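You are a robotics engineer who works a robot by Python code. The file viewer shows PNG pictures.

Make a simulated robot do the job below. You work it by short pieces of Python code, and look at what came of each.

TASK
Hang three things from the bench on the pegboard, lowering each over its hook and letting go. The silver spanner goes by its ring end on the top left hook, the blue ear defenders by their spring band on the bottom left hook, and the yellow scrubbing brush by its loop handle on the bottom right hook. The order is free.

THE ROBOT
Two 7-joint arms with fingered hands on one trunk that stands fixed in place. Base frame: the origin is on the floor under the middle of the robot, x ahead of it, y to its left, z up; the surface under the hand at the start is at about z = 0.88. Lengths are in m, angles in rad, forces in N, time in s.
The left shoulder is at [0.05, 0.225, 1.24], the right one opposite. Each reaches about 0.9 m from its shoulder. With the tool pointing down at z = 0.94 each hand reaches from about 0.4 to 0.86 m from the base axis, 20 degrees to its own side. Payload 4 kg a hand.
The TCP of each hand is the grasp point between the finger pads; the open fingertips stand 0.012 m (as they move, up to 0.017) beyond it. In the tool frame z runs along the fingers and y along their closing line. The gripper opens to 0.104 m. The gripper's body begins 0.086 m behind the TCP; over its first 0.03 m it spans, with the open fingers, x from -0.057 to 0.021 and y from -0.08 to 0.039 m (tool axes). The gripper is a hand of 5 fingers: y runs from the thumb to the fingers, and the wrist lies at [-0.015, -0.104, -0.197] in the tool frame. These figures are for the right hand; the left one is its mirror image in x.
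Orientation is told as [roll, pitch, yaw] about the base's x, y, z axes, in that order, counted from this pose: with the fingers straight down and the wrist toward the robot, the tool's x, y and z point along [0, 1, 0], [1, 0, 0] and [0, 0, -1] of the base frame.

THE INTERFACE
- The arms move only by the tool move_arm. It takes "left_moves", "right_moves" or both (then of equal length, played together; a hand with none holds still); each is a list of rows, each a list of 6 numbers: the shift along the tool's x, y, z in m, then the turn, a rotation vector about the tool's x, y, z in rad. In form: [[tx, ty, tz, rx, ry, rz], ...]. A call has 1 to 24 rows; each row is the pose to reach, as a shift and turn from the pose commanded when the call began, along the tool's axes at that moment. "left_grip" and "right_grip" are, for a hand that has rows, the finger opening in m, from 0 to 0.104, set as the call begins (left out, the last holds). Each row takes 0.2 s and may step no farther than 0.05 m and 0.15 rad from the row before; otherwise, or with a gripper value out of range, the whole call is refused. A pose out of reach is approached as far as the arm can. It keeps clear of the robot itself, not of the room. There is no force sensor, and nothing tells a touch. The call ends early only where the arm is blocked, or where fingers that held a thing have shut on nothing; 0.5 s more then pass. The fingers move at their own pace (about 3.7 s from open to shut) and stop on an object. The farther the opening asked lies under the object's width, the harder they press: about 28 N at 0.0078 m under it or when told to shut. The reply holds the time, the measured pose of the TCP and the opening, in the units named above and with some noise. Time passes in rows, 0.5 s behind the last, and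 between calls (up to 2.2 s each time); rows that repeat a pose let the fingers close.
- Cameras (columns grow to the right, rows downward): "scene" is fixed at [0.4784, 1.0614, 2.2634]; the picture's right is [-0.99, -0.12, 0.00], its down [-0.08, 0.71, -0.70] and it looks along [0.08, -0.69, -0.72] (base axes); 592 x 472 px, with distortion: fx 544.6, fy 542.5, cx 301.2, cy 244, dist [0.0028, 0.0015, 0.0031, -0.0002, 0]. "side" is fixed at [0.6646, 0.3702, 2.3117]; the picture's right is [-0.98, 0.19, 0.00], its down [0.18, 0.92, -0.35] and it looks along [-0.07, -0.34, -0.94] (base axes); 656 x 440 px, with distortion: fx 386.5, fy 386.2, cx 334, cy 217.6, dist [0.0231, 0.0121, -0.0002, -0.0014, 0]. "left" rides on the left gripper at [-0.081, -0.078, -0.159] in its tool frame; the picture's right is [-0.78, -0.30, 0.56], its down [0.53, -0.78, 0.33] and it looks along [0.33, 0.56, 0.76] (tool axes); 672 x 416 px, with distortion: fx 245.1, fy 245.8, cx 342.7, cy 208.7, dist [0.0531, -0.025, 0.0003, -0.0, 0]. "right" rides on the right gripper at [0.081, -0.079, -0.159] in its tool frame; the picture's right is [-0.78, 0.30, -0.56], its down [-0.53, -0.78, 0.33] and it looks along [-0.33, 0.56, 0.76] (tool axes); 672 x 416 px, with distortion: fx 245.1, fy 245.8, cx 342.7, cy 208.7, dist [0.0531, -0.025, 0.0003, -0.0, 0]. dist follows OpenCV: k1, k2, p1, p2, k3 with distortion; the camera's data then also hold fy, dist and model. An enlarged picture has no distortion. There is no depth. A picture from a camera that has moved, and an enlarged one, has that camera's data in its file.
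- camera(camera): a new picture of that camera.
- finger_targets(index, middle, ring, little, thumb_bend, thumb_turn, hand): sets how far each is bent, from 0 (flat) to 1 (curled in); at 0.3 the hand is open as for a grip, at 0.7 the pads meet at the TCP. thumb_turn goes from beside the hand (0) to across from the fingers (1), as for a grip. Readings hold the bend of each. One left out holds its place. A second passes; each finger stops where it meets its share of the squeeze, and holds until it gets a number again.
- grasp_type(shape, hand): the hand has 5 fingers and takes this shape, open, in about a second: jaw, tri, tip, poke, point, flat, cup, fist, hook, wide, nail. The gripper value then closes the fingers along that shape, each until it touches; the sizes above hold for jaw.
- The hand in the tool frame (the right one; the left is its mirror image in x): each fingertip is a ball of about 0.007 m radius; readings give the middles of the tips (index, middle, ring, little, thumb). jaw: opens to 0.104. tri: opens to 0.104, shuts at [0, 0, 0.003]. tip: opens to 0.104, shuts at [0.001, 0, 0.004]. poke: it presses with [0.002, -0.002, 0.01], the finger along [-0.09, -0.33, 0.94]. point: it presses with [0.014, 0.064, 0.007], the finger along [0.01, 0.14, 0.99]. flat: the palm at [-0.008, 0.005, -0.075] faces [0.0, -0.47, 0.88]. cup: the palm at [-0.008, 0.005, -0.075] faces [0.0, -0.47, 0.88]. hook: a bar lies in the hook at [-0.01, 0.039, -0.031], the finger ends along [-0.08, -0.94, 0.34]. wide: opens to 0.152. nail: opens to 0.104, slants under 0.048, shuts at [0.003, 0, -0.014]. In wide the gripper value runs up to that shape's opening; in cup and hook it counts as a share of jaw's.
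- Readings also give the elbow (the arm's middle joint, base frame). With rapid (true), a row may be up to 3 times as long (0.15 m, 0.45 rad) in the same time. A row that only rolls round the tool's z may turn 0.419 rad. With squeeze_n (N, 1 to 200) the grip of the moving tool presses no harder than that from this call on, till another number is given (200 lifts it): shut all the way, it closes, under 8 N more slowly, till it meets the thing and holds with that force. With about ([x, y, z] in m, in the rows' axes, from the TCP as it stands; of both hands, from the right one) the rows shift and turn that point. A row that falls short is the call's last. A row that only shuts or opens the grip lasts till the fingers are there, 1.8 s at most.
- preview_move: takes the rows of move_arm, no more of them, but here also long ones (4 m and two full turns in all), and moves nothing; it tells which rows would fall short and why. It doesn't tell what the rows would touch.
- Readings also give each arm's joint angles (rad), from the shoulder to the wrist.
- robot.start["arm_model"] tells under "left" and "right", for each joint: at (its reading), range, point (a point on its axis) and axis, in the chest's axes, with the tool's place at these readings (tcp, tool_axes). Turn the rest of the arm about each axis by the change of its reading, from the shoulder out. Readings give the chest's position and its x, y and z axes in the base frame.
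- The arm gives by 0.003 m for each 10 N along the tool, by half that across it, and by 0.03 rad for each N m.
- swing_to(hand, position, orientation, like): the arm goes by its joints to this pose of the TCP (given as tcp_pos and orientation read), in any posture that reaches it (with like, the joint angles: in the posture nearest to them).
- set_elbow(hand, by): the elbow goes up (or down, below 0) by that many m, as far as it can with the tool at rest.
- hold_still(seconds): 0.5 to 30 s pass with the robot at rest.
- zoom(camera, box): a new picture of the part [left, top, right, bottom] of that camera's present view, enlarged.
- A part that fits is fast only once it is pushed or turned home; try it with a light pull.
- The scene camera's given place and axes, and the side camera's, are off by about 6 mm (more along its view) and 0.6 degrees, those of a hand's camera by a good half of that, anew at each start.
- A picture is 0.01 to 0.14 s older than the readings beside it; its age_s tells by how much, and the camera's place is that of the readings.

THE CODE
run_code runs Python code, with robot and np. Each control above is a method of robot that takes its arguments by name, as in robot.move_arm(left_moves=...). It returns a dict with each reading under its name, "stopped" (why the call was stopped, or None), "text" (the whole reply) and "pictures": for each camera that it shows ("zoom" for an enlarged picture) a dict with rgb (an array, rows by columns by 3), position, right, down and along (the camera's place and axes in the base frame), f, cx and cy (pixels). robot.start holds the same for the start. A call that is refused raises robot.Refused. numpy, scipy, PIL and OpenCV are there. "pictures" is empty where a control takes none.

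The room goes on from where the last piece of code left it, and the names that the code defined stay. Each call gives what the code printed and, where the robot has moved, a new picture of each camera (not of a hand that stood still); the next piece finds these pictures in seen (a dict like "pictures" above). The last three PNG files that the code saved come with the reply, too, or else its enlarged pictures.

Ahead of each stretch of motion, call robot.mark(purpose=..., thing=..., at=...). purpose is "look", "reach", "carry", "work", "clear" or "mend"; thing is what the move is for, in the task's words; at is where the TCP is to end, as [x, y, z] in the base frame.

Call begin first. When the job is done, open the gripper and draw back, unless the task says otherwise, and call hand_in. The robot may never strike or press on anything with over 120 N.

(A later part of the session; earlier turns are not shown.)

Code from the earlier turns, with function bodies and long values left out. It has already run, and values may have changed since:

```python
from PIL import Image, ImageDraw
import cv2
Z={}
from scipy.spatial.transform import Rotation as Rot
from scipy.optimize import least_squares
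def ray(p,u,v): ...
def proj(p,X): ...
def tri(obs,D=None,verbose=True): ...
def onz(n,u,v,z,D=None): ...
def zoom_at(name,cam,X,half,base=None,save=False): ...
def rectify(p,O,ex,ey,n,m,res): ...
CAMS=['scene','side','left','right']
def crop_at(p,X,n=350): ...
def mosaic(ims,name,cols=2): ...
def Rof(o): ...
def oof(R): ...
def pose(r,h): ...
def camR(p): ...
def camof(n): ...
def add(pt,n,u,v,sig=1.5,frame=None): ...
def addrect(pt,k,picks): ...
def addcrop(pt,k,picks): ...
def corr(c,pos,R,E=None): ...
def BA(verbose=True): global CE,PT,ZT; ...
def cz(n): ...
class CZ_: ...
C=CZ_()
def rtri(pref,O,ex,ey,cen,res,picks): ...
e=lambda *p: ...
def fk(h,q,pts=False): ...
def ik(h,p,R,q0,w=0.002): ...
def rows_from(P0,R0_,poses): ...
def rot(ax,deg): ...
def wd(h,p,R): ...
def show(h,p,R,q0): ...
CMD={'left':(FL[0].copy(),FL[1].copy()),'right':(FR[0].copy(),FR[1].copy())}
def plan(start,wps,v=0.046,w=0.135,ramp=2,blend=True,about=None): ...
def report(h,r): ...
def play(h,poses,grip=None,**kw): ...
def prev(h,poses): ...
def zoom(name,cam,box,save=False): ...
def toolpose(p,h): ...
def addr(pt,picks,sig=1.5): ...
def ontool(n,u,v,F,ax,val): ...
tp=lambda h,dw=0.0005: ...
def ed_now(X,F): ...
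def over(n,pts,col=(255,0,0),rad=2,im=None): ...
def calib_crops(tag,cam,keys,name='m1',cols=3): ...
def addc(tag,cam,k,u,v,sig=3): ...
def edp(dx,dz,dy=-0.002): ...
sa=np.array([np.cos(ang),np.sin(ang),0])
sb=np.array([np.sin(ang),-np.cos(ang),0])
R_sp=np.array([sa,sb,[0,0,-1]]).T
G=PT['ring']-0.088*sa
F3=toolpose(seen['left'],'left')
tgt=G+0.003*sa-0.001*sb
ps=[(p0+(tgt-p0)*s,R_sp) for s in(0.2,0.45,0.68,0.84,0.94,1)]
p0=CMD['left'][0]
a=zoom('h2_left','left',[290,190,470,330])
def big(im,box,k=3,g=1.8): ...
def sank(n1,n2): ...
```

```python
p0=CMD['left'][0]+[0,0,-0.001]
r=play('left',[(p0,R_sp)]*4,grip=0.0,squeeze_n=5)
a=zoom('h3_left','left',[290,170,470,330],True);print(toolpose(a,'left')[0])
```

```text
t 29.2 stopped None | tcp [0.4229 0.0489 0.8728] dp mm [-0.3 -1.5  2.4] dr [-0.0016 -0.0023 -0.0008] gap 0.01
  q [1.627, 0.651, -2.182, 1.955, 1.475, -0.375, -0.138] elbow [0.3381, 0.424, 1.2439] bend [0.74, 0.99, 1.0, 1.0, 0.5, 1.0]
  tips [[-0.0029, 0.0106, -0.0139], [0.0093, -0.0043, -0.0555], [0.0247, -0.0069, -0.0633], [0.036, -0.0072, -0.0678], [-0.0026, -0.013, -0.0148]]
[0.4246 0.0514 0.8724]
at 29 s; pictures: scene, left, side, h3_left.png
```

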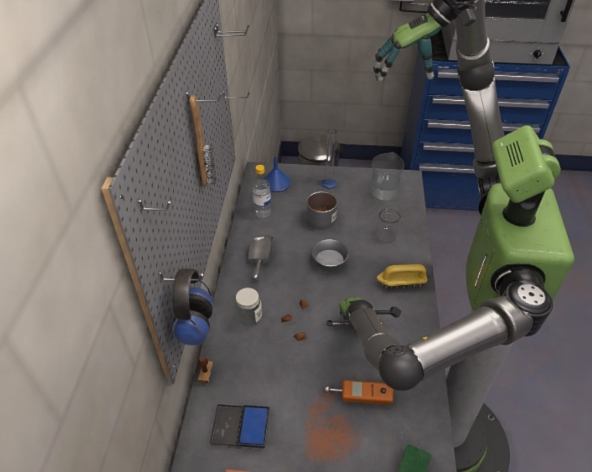

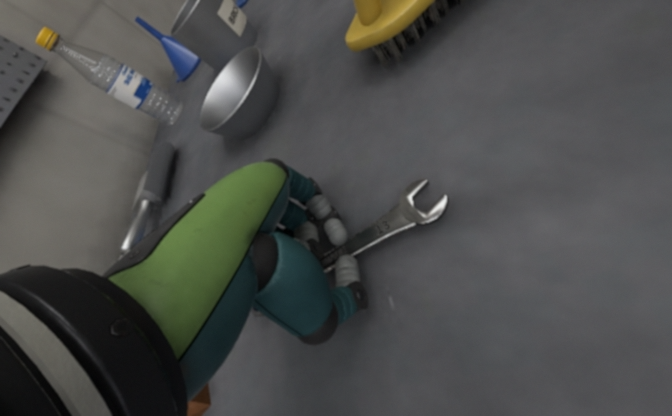

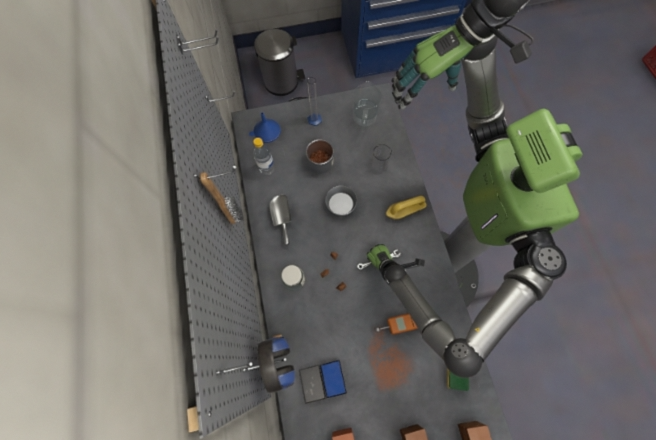

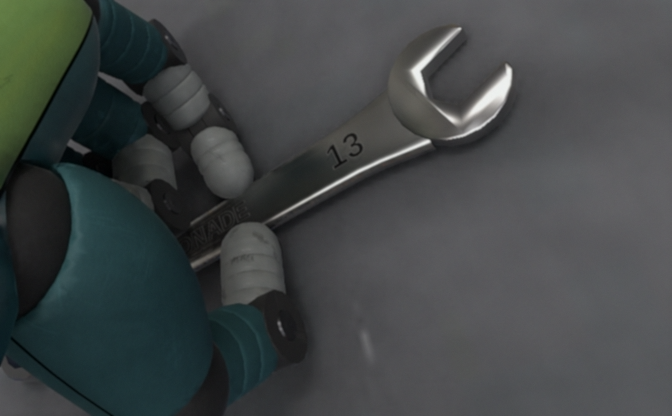

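```python
FS=toolpose(seen['left'],'left')
robot.mark(purpose='carry',thing='silver spanner',at=[0.82,0.32,1.50])
p0=CMD['left'][0]
r=play('left',[(p0+[0,0,d],R_sp) for d in(0.004,0.011,0.019,0.027,0.035,0.04)])
a=zoom('i_left','left',[290,170,470,330]);b_=zoom('i_side','side',[345,225,425,285]);c=zoom('i_scene','scene',[310,275,400,345])
mosaic([x['rgb'] for x in (a,b_,c)],'m0')
```

```text
t 30.9 stopped None | tcp [0.4221 0.0497 0.9106] dp mm [-1.1 -0.7  0.2] dr [-0.0036 -0.0026 -0.0008] gap 0.006
  q [1.71, 0.677, -2.162, 2.012, 1.548, -0.422, -0.148] elbow [0.3328, 0.4333, 1.2679] bend [0.75, 1.0, 1.0, 1.0, 0.5, 1.0]
  tips [[-0.0036, 0.008, -0.0135], [0.009, -0.0027, -0.0569], [0.0252, -0.0054, -0.0633], [0.0372, -0.0061, -0.0681], [-0.0018, -0.0103, -0.0158]]
at 31 s; pictures: scene, left, side, m0.png
```

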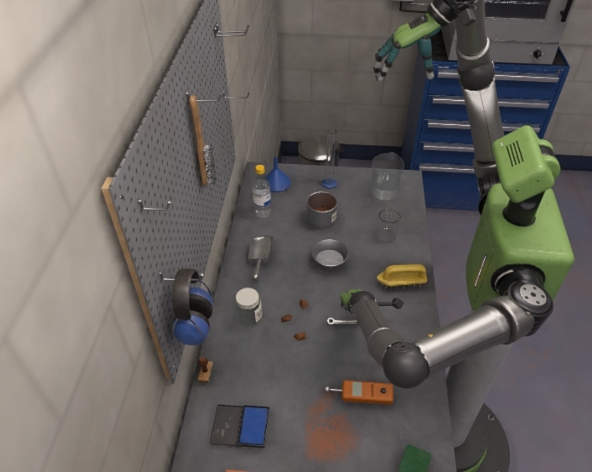

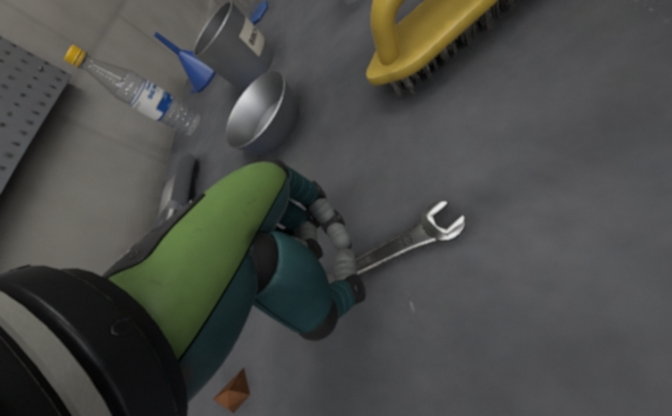

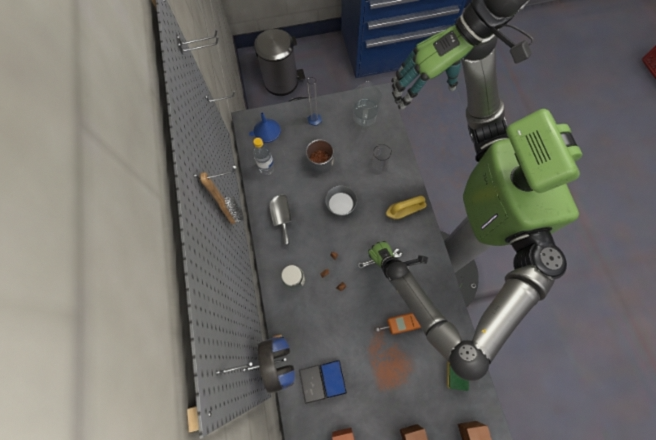

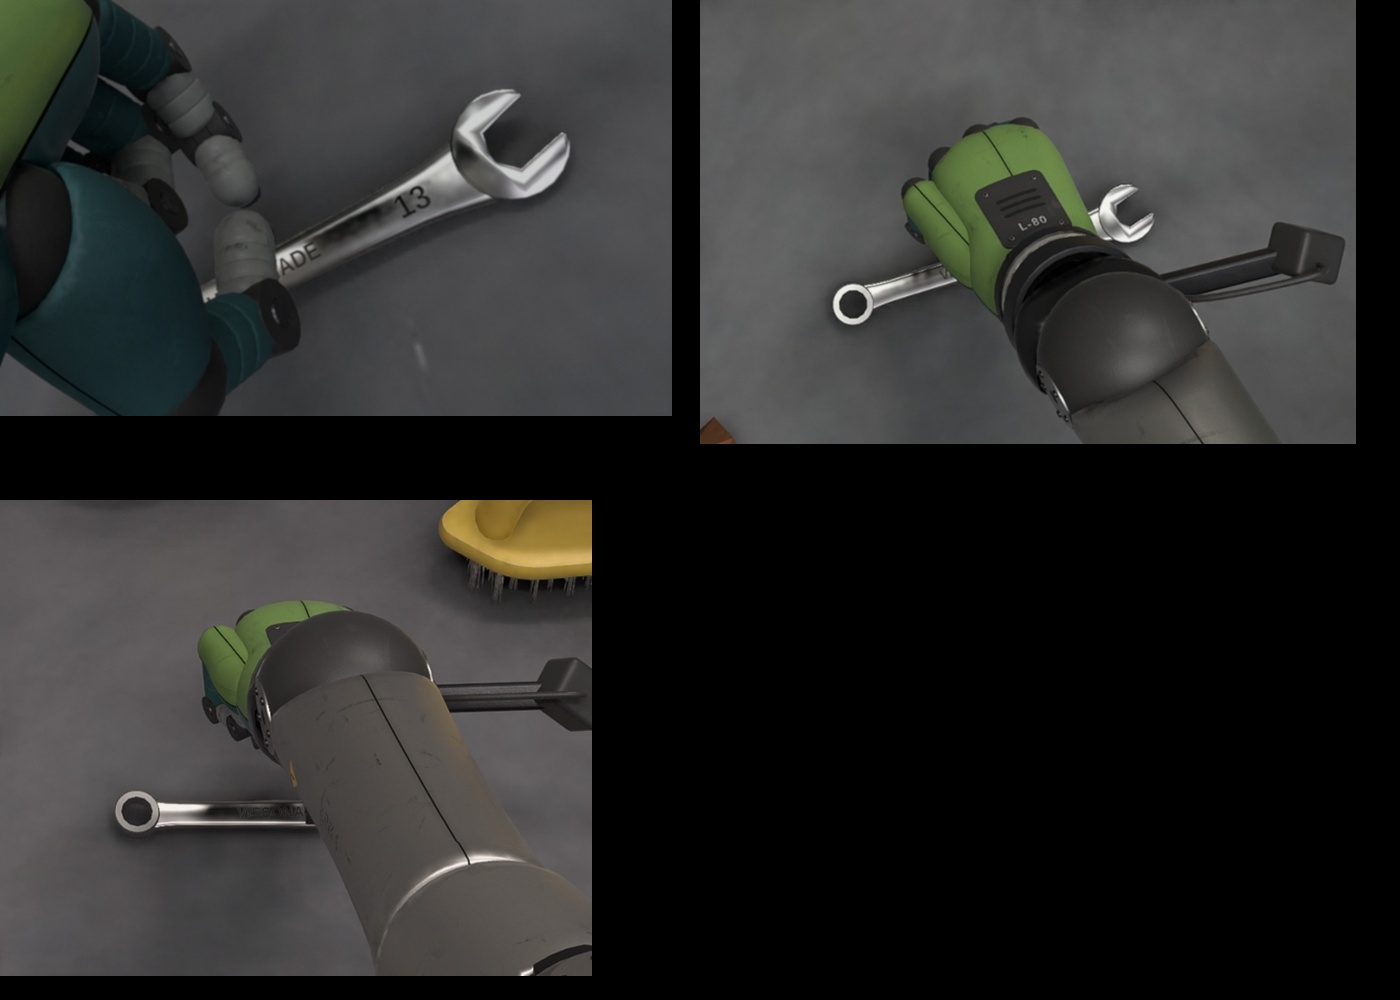

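```python
tri([('i_side',153,304),('i_scene',137,311)],C)
a=zoom('j_left','left',[290,170,470,330]);b_=zoom('j_side','side',[345,225,425,285]);c=zoom('j_scene','scene',[310,275,400,345])
d=zoom('j2_left','left',[300,205,400,300])
mosaic([x['rgb'] for x in (a,b_,c,d)],'m0')
```

```text
[0.5035 0.0658 0.8941] res mm [0.1 0.1]
at 31 s; pictures: m0.png
```

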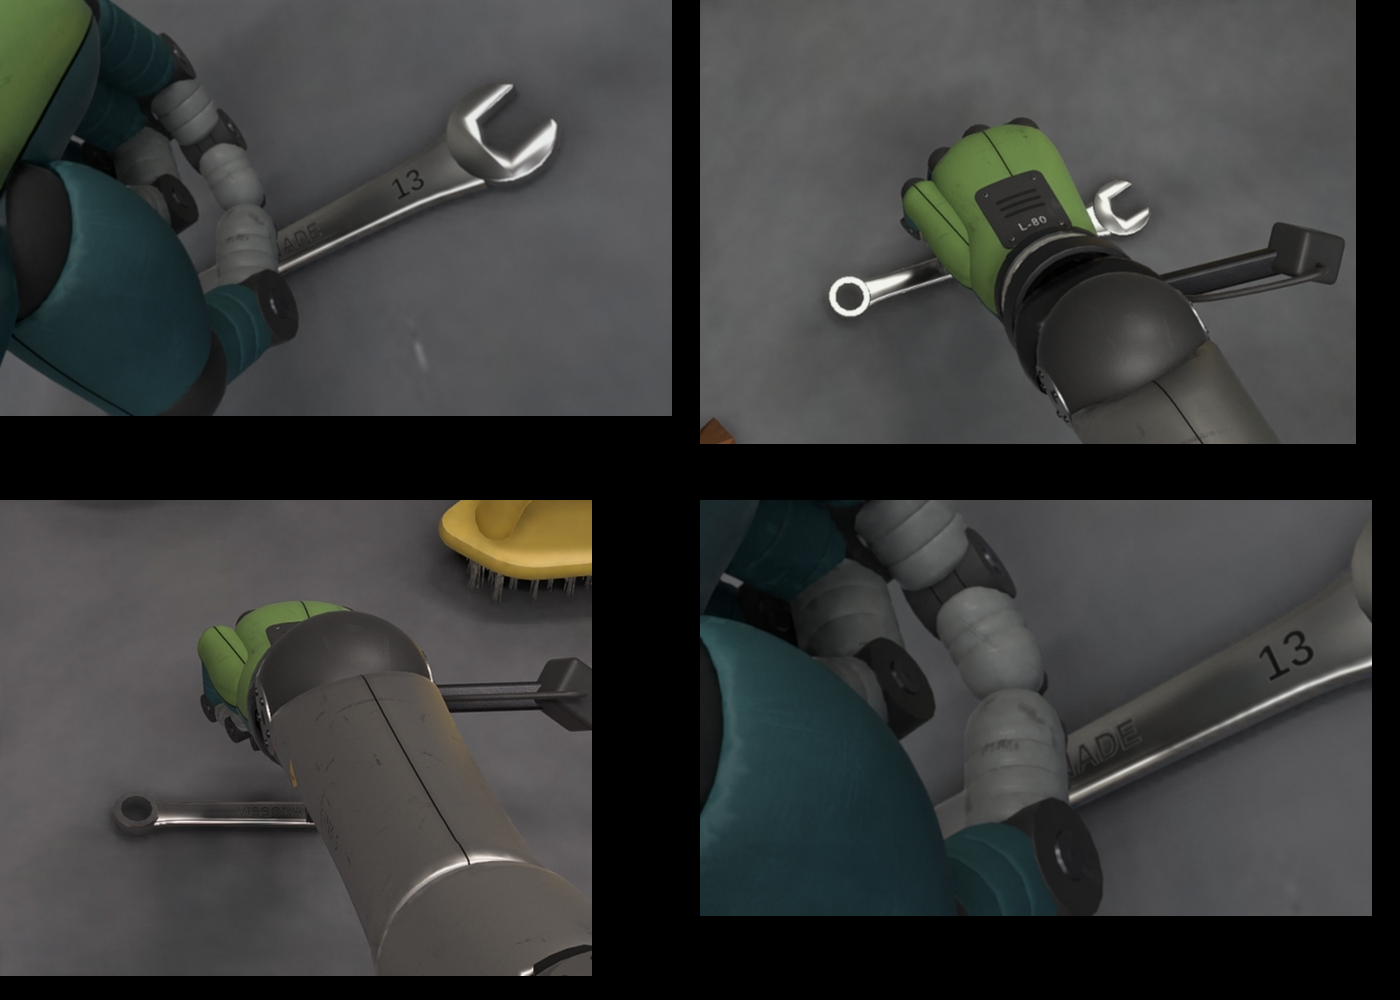

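```python
rg=tri([('j_side',149,296),('j_scene',134,309)],C)
X1=onz('j_left',408,183,ZT+0.0055,C);X2=onz('j_left',314,234,ZT+0.0055,C);print(X1,X2)
rg=onz('j_side',149,296,ZT+0.0085,C)
ang=np.arctan2(*(rg-X1)[[1,0]]);print(rg,np.degrees(ang),np.linalg.norm((rg-X1)[:2]))
sa=np.array([np.cos(ang),np.sin(ang),0]);sb=np.array([np.sin(ang),-np.cos(ang),0])
R_sp=np.array([sa,sb,[0,0,-1]]).T
G=rg-0.082*sa;G[2]=ZT
tgt=G+0.003*sa;tgt[2]=ZT-0.010
robot.mark(purpose='mend',thing='silver spanner',at=[float(x) for x in tgt])
p0=CMD['left'][0]
ps=[(p0+(tgt-p0)*np.array([min(1,1.6*s),min(1,1.6*s),s]),R_sp) for s in(0.08,0.22,0.38,0.54,0.68,0.8,0.9,0.96,1)]
r=play('left',ps,grip=0.024,squeeze_n=18)
a=zoom('k_left','left',[300,190,420,300],True);print(toolpose(a,'left')[0])
```

```text
[0.5046 0.0603 0.8882] res mm [0.5 0.5]
[0.3868 0.0444 0.8846] [0.4205 0.0492 0.8846]
[0.504  0.0601 0.8876] 7.604095307290594 0.11827775185349385
t 33.6 stopped None | tcp [0.4269 0.0491 0.8728] dp mm [ 1.2 -0.5  3.7] dr [-0.0047 -0.0027  0.0031] gap 0.024
  q [1.628, 0.641, -2.18, 1.934, 1.566, -0.375, -0.246] elbow [0.338, 0.4247, 1.2473] bend [0.72, 0.93, 0.95, 0.96, 0.5, 1.0]
  tips [[-0.0016, 0.019, -0.014], [0.0081, -0.0037, -0.048], [0.0249, -0.007, -0.0548], [0.0359, -0.0078, -0.0624], [-0.0014, -0.0195, -0.0146]]
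[0.4269 0.0498 0.8718]
at 34 s; pictures: scene, left, side, k_left.png
```

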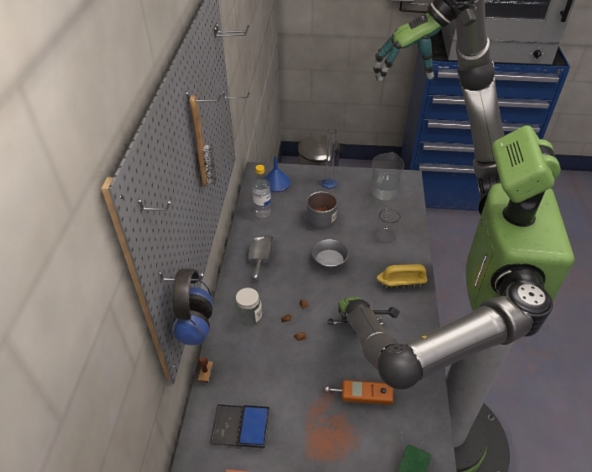

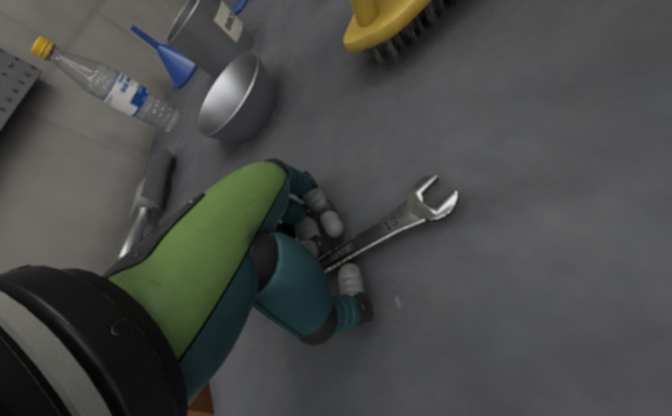

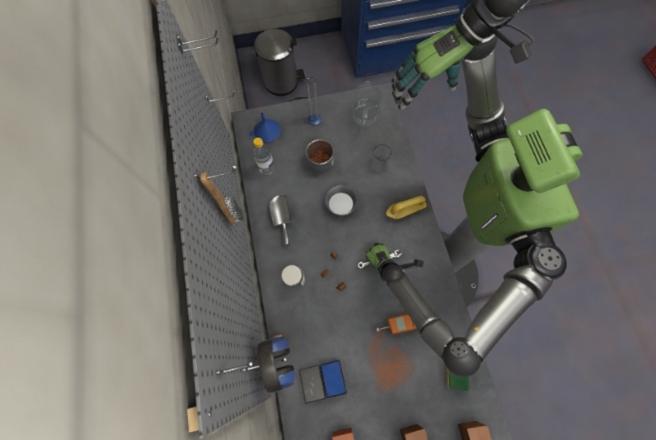

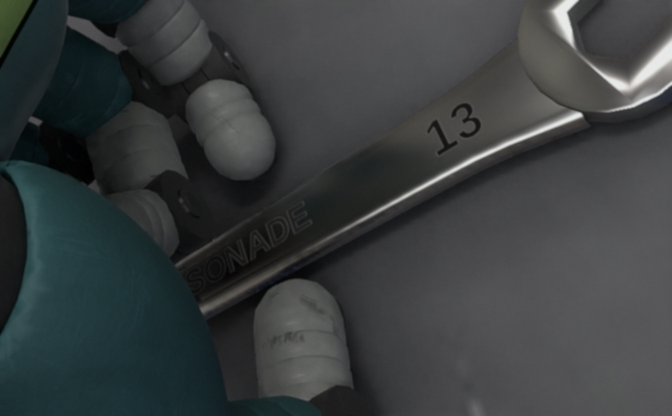

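```python
p0=CMD['left'][0]
r=play('left',[(p0,R_sp)]*2,grip=0.0,squeeze_n=18)
a=zoom('k2_left','left',[300,190,420,300],True);print(toolpose(a,'left')[0])
b_=zoom('k2_side','side',[345,225,425,285]);c=zoom('k2_scene','scene',[310,275,400,345])
mosaic([x['rgb'] for x in (b_,c)],'m0')
```

```text
t 35.2 stopped None | tcp [0.4267 0.0488 0.8725] dp mm [ 1.  -0.8  3.4] dr [-0.0068 -0.0019  0.0031] gap 0.0104
  q [1.627, 0.641, -2.18, 1.934, 1.567, -0.374, -0.25] elbow [0.338, 0.4247, 1.2473] bend [0.75, 0.95, 0.97, 0.98, 0.5, 1.0]
  tips [[-0.0045, 0.0111, -0.0158], [0.0074, -0.0043, -0.0499], [0.0253, -0.0075, -0.0593], [0.0363, -0.008, -0.0653], [-0.0034, -0.0129, -0.0164]]
[0.4275 0.0488 0.8717]
at 35 s; pictures: scene, left, side, k2_left.png, m0.png
```

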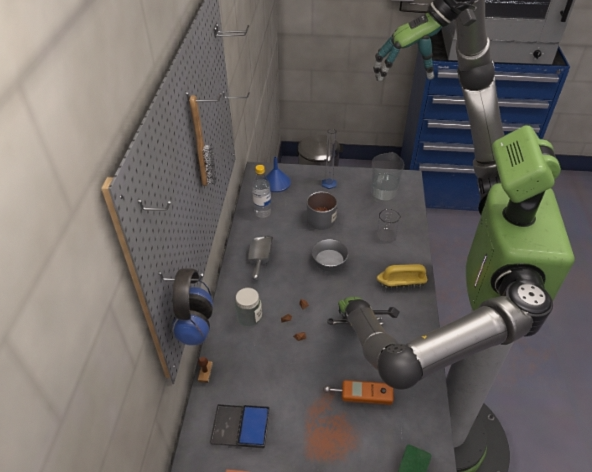

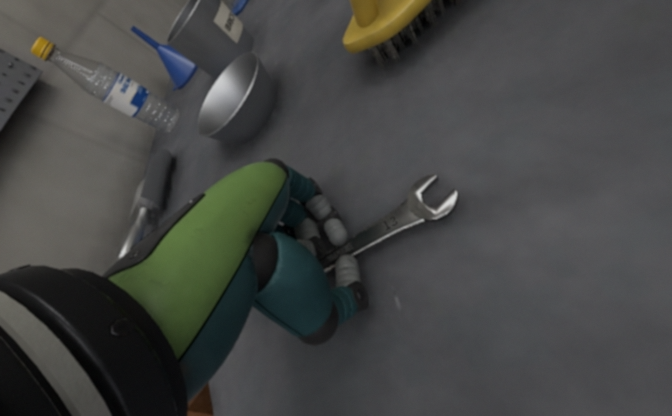

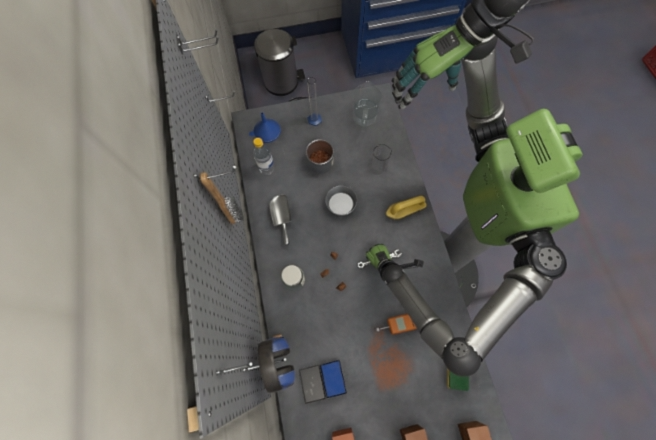

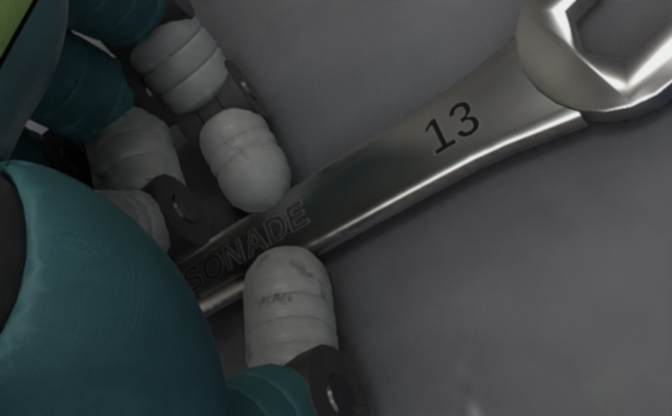

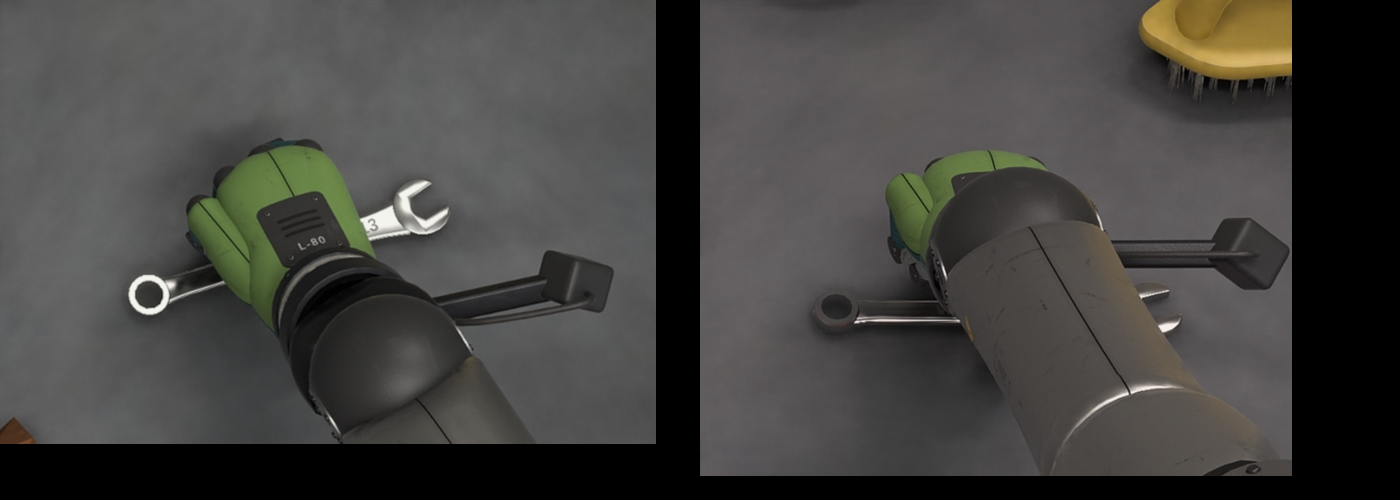

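```python
FS=toolpose(seen['left'],'left')
p0=CMD['left'][0]
r=play('left',[(p0+[0,0,d],R_sp) for d in(0.003,0.007,0.012,0.015)])
a=zoom('k3_left','left',[300,190,420,300],True);print(toolpose(a,'left')[0])
b_=zoom('k3_side','side',[345,225,425,285]);c=zoom('k3_scene','scene',[310,275,400,345])
mosaic([x['rgb'] for x in (b_,c)],'m0')
```

```text
t 36.5 stopped None | tcp [0.4258 0.0486 0.8857] dp mm [ 0.1 -1.   1.6] dr [-0.0028 -0.0014  0.0021] gap 0.0072
  q [1.651, 0.654, -2.168, 1.957, 1.578, -0.398, -0.241] elbow [0.3376, 0.4252, 1.2537] bend [0.75, 0.97, 0.99, 0.99, 0.5, 1.0]
  tips [[-0.0043, 0.0085, -0.0152], [0.0083, -0.0033, -0.0533], [0.0247, -0.0063, -0.0607], [0.0365, -0.0074, -0.0653], [-0.002, -0.0133, -0.014]]
[0.4265 0.0497 0.8859]
at 36 s; pictures: scene, left, side, k3_left.png, m0.png
```

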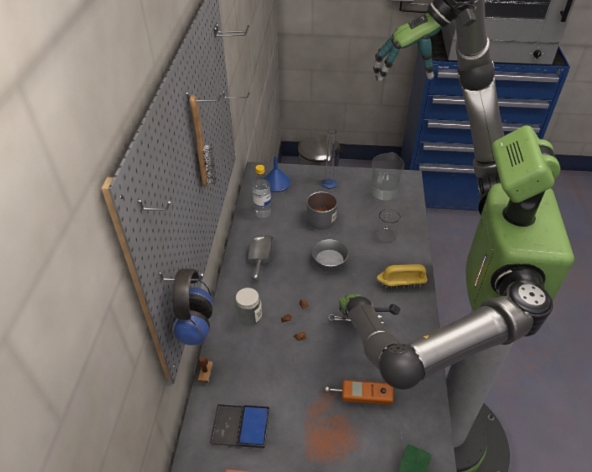

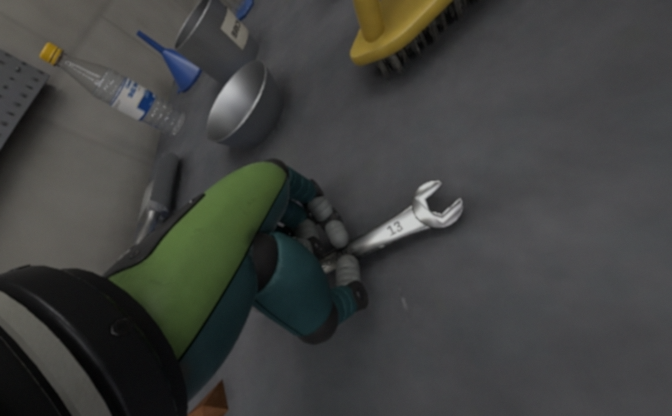

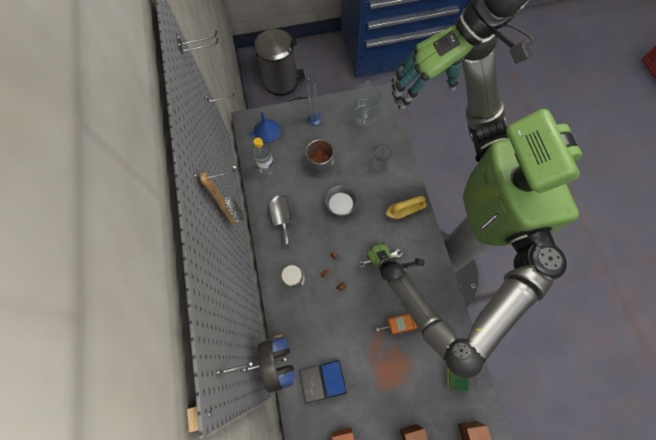

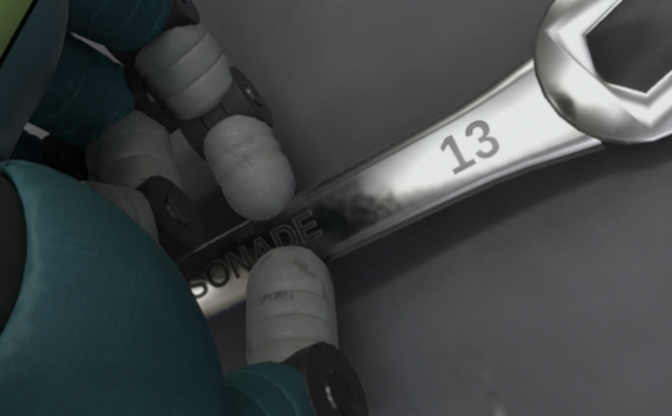

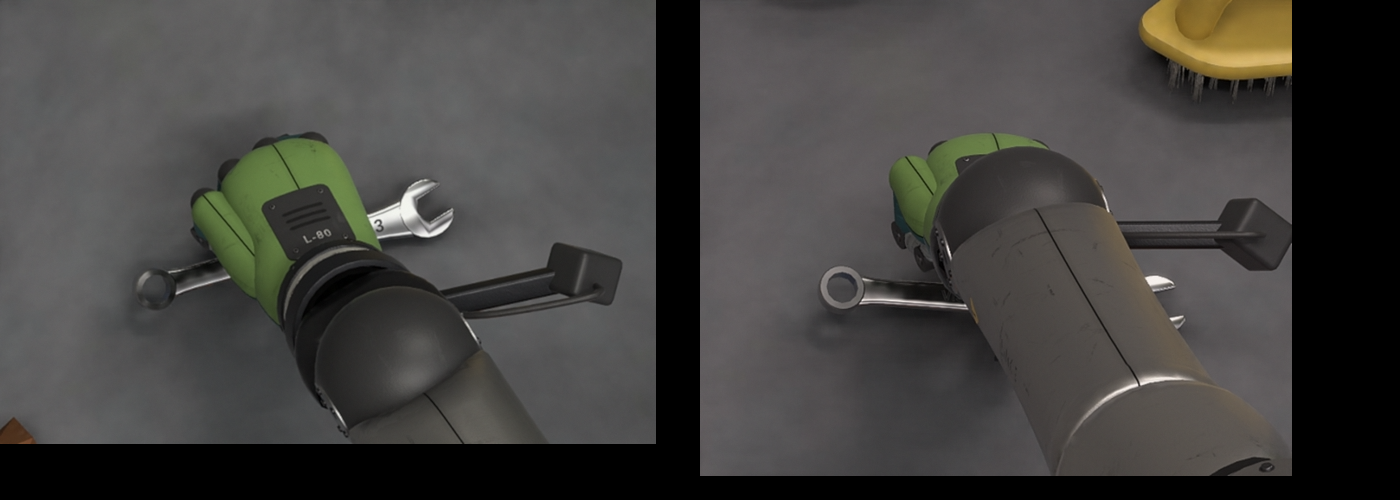

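```python
tri([('k3_side',156,291),('k3_scene',141,288)],C)
a=zoom('k4_left','left',[300,190,420,300]);print(toolpose(a,'left')[0])
b_=zoom('k4_side','side',[345,225,425,285]);c=zoom('k4_scene','scene',[310,275,400,345]);d=zoom('k4_right','right',[135,222,215,290])
mosaic([x['rgb'] for x in (a,b_,c,d)],'m0')
```

```text
[0.5024 0.0627 0.9081] res mm [0. 0.]
[0.4265 0.0497 0.8859]
at 36 s; pictures: m0.png
```

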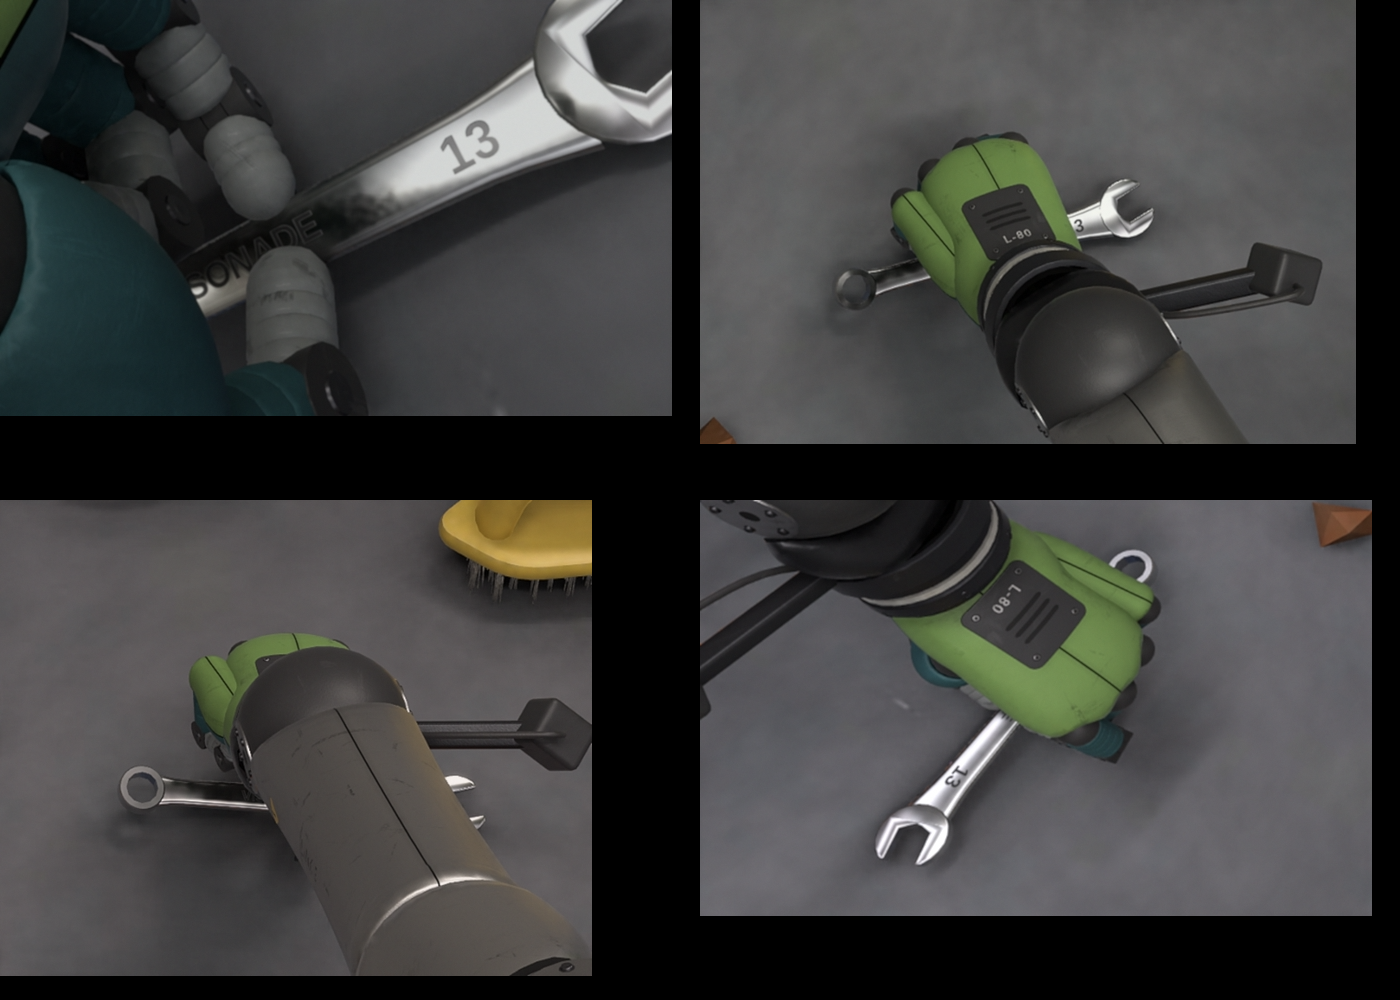

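```python
a10=np.radians(10.0);ex=np.array([np.cos(a10),np.sin(a10),0]);ey=np.array([np.sin(a10),-np.cos(a10),0])
O10=np.array([0.5068,0.0646,0])-0.08*ex;O10[2]=0.8833
s_=lambda *p: rtri('sp_',O10,ex,ey,(700,130),0.00014,{c:q for c,q in zip(CAMS,p) if q})
M={'13':s_((416,132),(418,124),(420,126),(422,122)),'E':s_((650,139),(650,129),(655,130),(657,127)),
'ring':s_((1267,153),(1267,135),(1277,135),(1281,127)),'j1':s_((135,211),(138,205),(139,205),(141,206)),'j2':s_((107,105),(110,100),(109,103),(111,103))}
ax=M['ring']-M['13'];ax[2]=0;ax/=np.linalg.norm(ax);RS0=np.array([ax,np.cross([0,0,1],ax),[0,0,1]]).T
OS0=M['ring']-[0,0,0.0042]
SM={k:RS0.T@(v-OS0) for k,v in M.items()};print(SM)
def fitsp(obs,x0):
    def f(x):
        R=Rot.from_rotvec(x[3:]).as_matrix()
        return np.concatenate([(proj(C[n],x[:3]+R@SM[k])-[u,v])/s for k,n,u,v,s in obs])
    s=least_squares(f,x0,x_scale=[.001]*3+[.02]*3,loss='soft_l1');print('res',np.round(s.fun,1),'sd',np.sqrt(np.diag(np.linalg.pinv(s.jac.T@s.jac))))
    return s.x[:3],Rot.from_rotvec(s.x[3:]).as_matrix()
zoom('k5_left','left',[370,160,490,250],True)
```

```text
[0.3892 0.0449 0.8851] res mm [0.2 0.2 0.2 0.1]
[0.4215 0.05   0.8856] res mm [0.1 0.2 0.  0.2]
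[0.5068 0.0647 0.888 ] res mm [0.1 0.1 0.1 0.1]
[0.3525 0.0268 0.8844] res mm [0.3 0.2 0.1 0.3]
[0.3459 0.0402 0.8838] res mm [0.3 0.4 0.1 0.3]
{'13': array([-0.1192,  0.    ,  0.0013]), 'E': array([-0.0865, -0.0004,  0.0018]), 'ring': array([0.    , 0.    , 0.0042]), 'j1': array([-0.1584, -0.0117,  0.0006]), 'j2': array([-0.1627,  0.0026, -0.    ])}
at 36 s; pictures: k5_left.png
```

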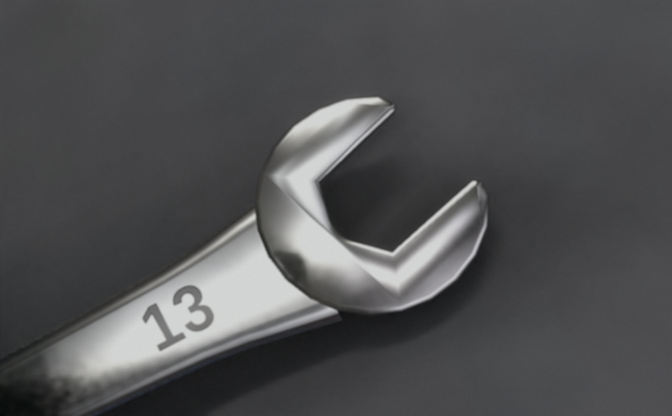

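```python
obs=[('ring','k4_side',156,291,1.5),('ring','k4_scene',141,288,1),('ring','k4_right',432,67,1.5),('13','k4_right',257,277,1.5),('13','k5_left',179,317,4),('E','k4_left',308,226,4),
('j1','k5_left',394,107,5),('j2','k5_left',477,181,5),('j1','k4_right',221,364,1.5),('j2','k4_right',182,358,1.5),('j1','k4_side',440,183,1.5),('j2','k4_side',453,208,1.5),('j1','k4_scene',474,285,1.5),('j2','k4_scene',485,317,1.5)]
ps_,Rs_=fitsp(obs,np.r_[0.502,0.061,0.904,-0.4,-0.1,0.13])
print(ps_,np.degrees(Rot.from_matrix(Rs_).as_euler('xyz')))
Fk=toolpose(Z['k4_left'],'left')
for nm,X in {'jaw low rim':[-0.149,0.014,-0.0035],'jaw centre':[-0.149,0,-0.001],'edge+ top':[-0.08,0.006,0.001],'edge+ bot':[-0.08,0.006,-0.002],'edge- top':[-0.08,-0.006,0.001],'edge- bot':[-0.08,-0.006,-0.002]}.items():
    W=ps_+Rs_@X;print(nm,W,'h mm %.1f'%(1000*(W[2]-ZT)),'tool',Fk[1].T@(W-Fk[0]))
for n,a,b in(('k2_left',(260,181),(286,280)),('k4_left',(264,189),(289,281))):
    print(n,'idx',ontool(n,*a,toolpose(Z[n],'left'),0,-0.003),'thumb',ontool(n,*b,toolpose(Z[n],'left'),0,-0.003))
```

```text
res [-0.5 -1.1  0.  -0.1 -2.1  0.3 -0.2 -0.5 -0.1 -0.2  0.7  0.3 -0.3 -0.   0.6  0.  -2.5 -0.  -0.1  0.3 -1.7 -0.1 -0.5 -0.2 -0.2  0.2 -1.  -1.3] sd [0.0003 0.0009 0.0011 0.1327 0.0136 0.0108]
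[0.5029 0.0603 0.9024] [-16.1865  -4.8505   6.5526]
jaw low rim [0.3546 0.0558 0.8826] h mm 3.4 tool [-0.0705 -0.0156  0.003 ]
jaw centre [0.3555 0.043  0.8888] h mm 9.7 tool [-0.0713 -0.0029 -0.0032]
edge+ top [0.423  0.0572 0.8949] h mm 15.8 tool [-0.0024 -0.0078 -0.0091]
edge+ bot [0.4234 0.0564 0.892 ] h mm 12.9 tool [-0.0022 -0.007  -0.0062]
edge- top [0.4241 0.0457 0.8983] h mm 19.1 tool [-0.0029  0.0037 -0.0123]
edge- bot [0.4244 0.0449 0.8954] h mm 16.3 tool [-0.0027  0.0046 -0.0095]
k2_left idx [-0.003   0.0113 -0.0123] thumb [-0.003  -0.0104 -0.0152]
k4_left idx [-0.003   0.0096 -0.0118] thumb [-0.003  -0.0104 -0.0142]
at 36 s; pictures: none, as the robot has not moved
```

```python
p0=CMD['left'][0]
robot.mark(purpose='mend',thing='silver spanner',at=[float(p0[0]),float(p0[1]),0.8725])
r=play('left',[(p0+[0,0,d],R_sp) for d in(-0.005,-0.010,-0.012)])
p0=CMD['left'][0]
r=play('left',[(p0+[0,0,d]-e*sa,R_sp) for d,e in((0.0003,0),(0.001,0),(0.003,0),(0.012,0.002),(0.026,0.008),(0.038,0.014),(0.044,0.016))],grip=0.04)
r=robot.grasp_type(shape='tri',hand='left');report('left',r)
a=zoom('l_left','left',[290,170,470,330]);b_=zoom('l_side','side',[345,225,425,285]);c=zoom('l_scene','scene',[310,275,400,345])
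mosaic([x['rgb'] for x in (a,b_,c)],'m0')
```

```text
t 37.5 stopped None | tcp [0.4242 0.0475 0.8772] dp mm [-1.5 -2.1  5.1] dr [-0.0048 -0.0017  0.0021] gap 0.0062
  q [1.63, 0.648, -2.169, 1.943, 1.567, -0.389, -0.246] elbow [0.3387, 0.4218, 1.2444] bend [0.75, 1.0, 1.0, 1.0, 0.5, 1.0]
  tips [[-0.0046, 0.0079, -0.0138], [0.0077, -0.0023, -0.0572], [0.0247, -0.0049, -0.0638], [0.0376, -0.0059, -0.069], [-0.0026, -0.013, -0.0148]]
t 40.3 stopped None | tcp [0.4098 0.047  0.9177] dp mm [-0.1 -0.5  1.6] dr [-0.0048 -0.0017  0.0041] gap 0.0407
  q [1.726, 0.677, -2.166, 2.046, 1.548, -0.426, -0.15] elbow [0.329, 0.4308, 1.2741] bend [0.65, 0.93, 0.95, 0.96, 0.43, 1.0]
  tips [[-0.0023, 0.027, -0.0139], [0.0092, -0.0043, -0.047], [0.025, -0.0066, -0.0548], [0.0357, -0.007, -0.0618], [-0.0014, -0.028, -0.0145]]
t 41.2 stopped None | tcp [0.4095 0.0468 0.9175] dp mm [-0.4 -0.7  1.4] dr [-0.0048 -0.0017  0.0021] gap 0.0907
  q [1.726, 0.677, -2.166, 2.046, 1.548, -0.428, -0.152] elbow [0.3328, 0.4295, 1.2745] bend [0.33, 0.35, 0.95, 0.96, 0.36, 0.98]
  tips [[-0.0082, 0.0562, 0.0033], [0.0091, 0.0514, 0.0039], [0.025, -0.0066, -0.0548], [0.0357, -0.007, -0.0618], [-0.0005, -0.0565, 0.0025]]
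at 41 s; pictures: scene, left, side, m0.png
```

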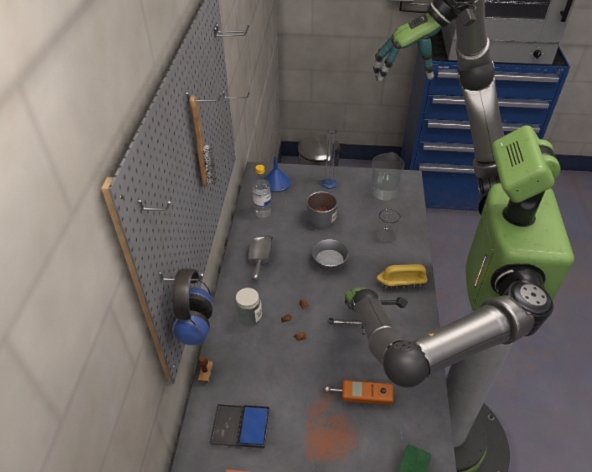

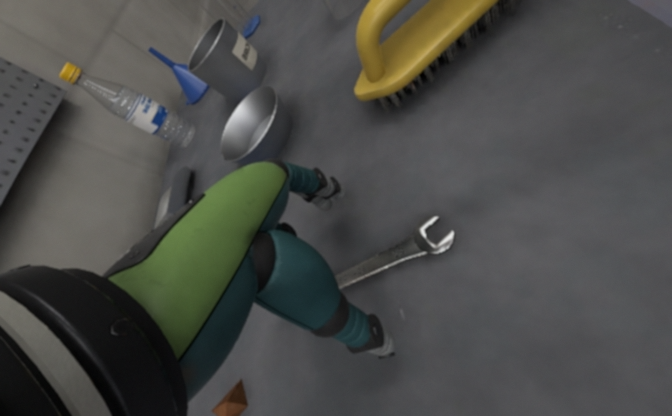

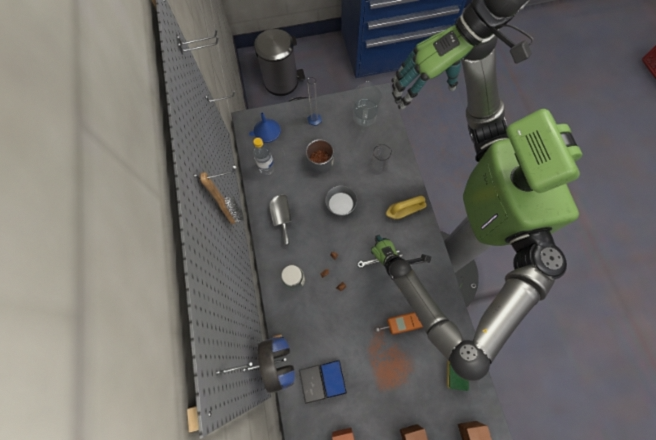

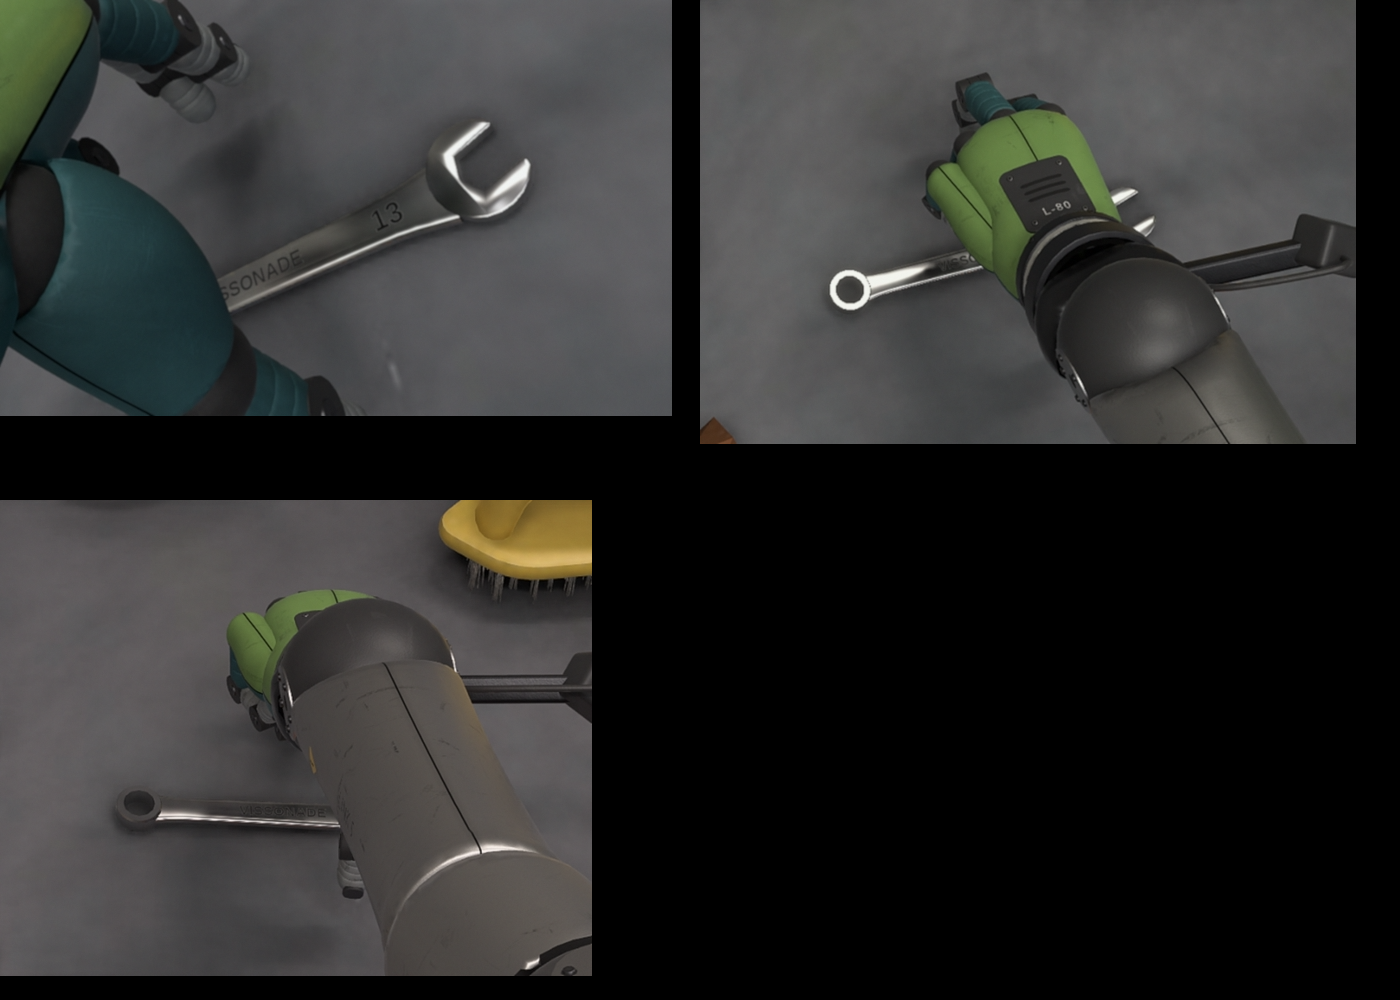

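```python
tri([('l_side',150,289),('l_scene',138,303)],C)
X1=onz('l_left',388,216,ZT+0.0058,C);X2=onz('l_left',296,258,ZT+0.006,C);print(X1,X2)
rg=onz('l_side',150,289,ZT+0.0087,C)
ang=np.arctan2(*(rg-X1)[[1,0]]);print(rg,np.degrees(ang),np.linalg.norm((rg-X1)[:2]))
sa=np.array([np.cos(ang),np.sin(ang),0]);sb=np.array([np.sin(ang),-np.cos(ang),0])
R_sp=np.array([sa,sb,[0,0,-1]]).T
G=rg-0.094*sa;G[2]=ZT
tgt=G.copy();tgt[2]=ZT+0.0082
robot.mark(purpose='mend',thing='silver spanner',at=[float(x) for x in tgt])
ps=plan(CMD['left'],[(tgt,R_sp)],v=0.0027,ramp=2);print(len(ps))
r=play('left',ps,grip=0.024,squeeze_n=16)
a=zoom('m_left','left',[300,190,420,300],True);print(toolpose(a,'left')[0])
```

```text
[0.5031 0.0569 0.8884] res mm [0.3 0.3]
[0.385  0.0481 0.8849] [0.4188 0.05   0.8851]
[0.5028 0.0567 0.8878] 4.13357796009975 0.1181432149304733
13
t 44.4 stopped None | tcp [0.4089 0.0482 0.8926] dp mm [-0.1 -1.7  5.3] dr [-0.0037 -0.0043 -0.0003] gap 0.023
  q [1.658, 0.67, -2.159, 1.998, 1.616, -0.422, -0.316] elbow [0.3332, 0.4301, 1.2559] bend [0.6, 0.6, 0.95, 0.96, 0.61, 1.0]
  tips [[-0.0079, 0.0187, 0.0042], [0.0093, 0.019, 0.0042], [0.025, -0.0066, -0.0548], [0.0357, -0.007, -0.0618], [-0.0018, -0.0193, 0.0027]]
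[0.4107 0.0512 0.8915]
at 44 s; pictures: scene, left, side, m_left.png
```

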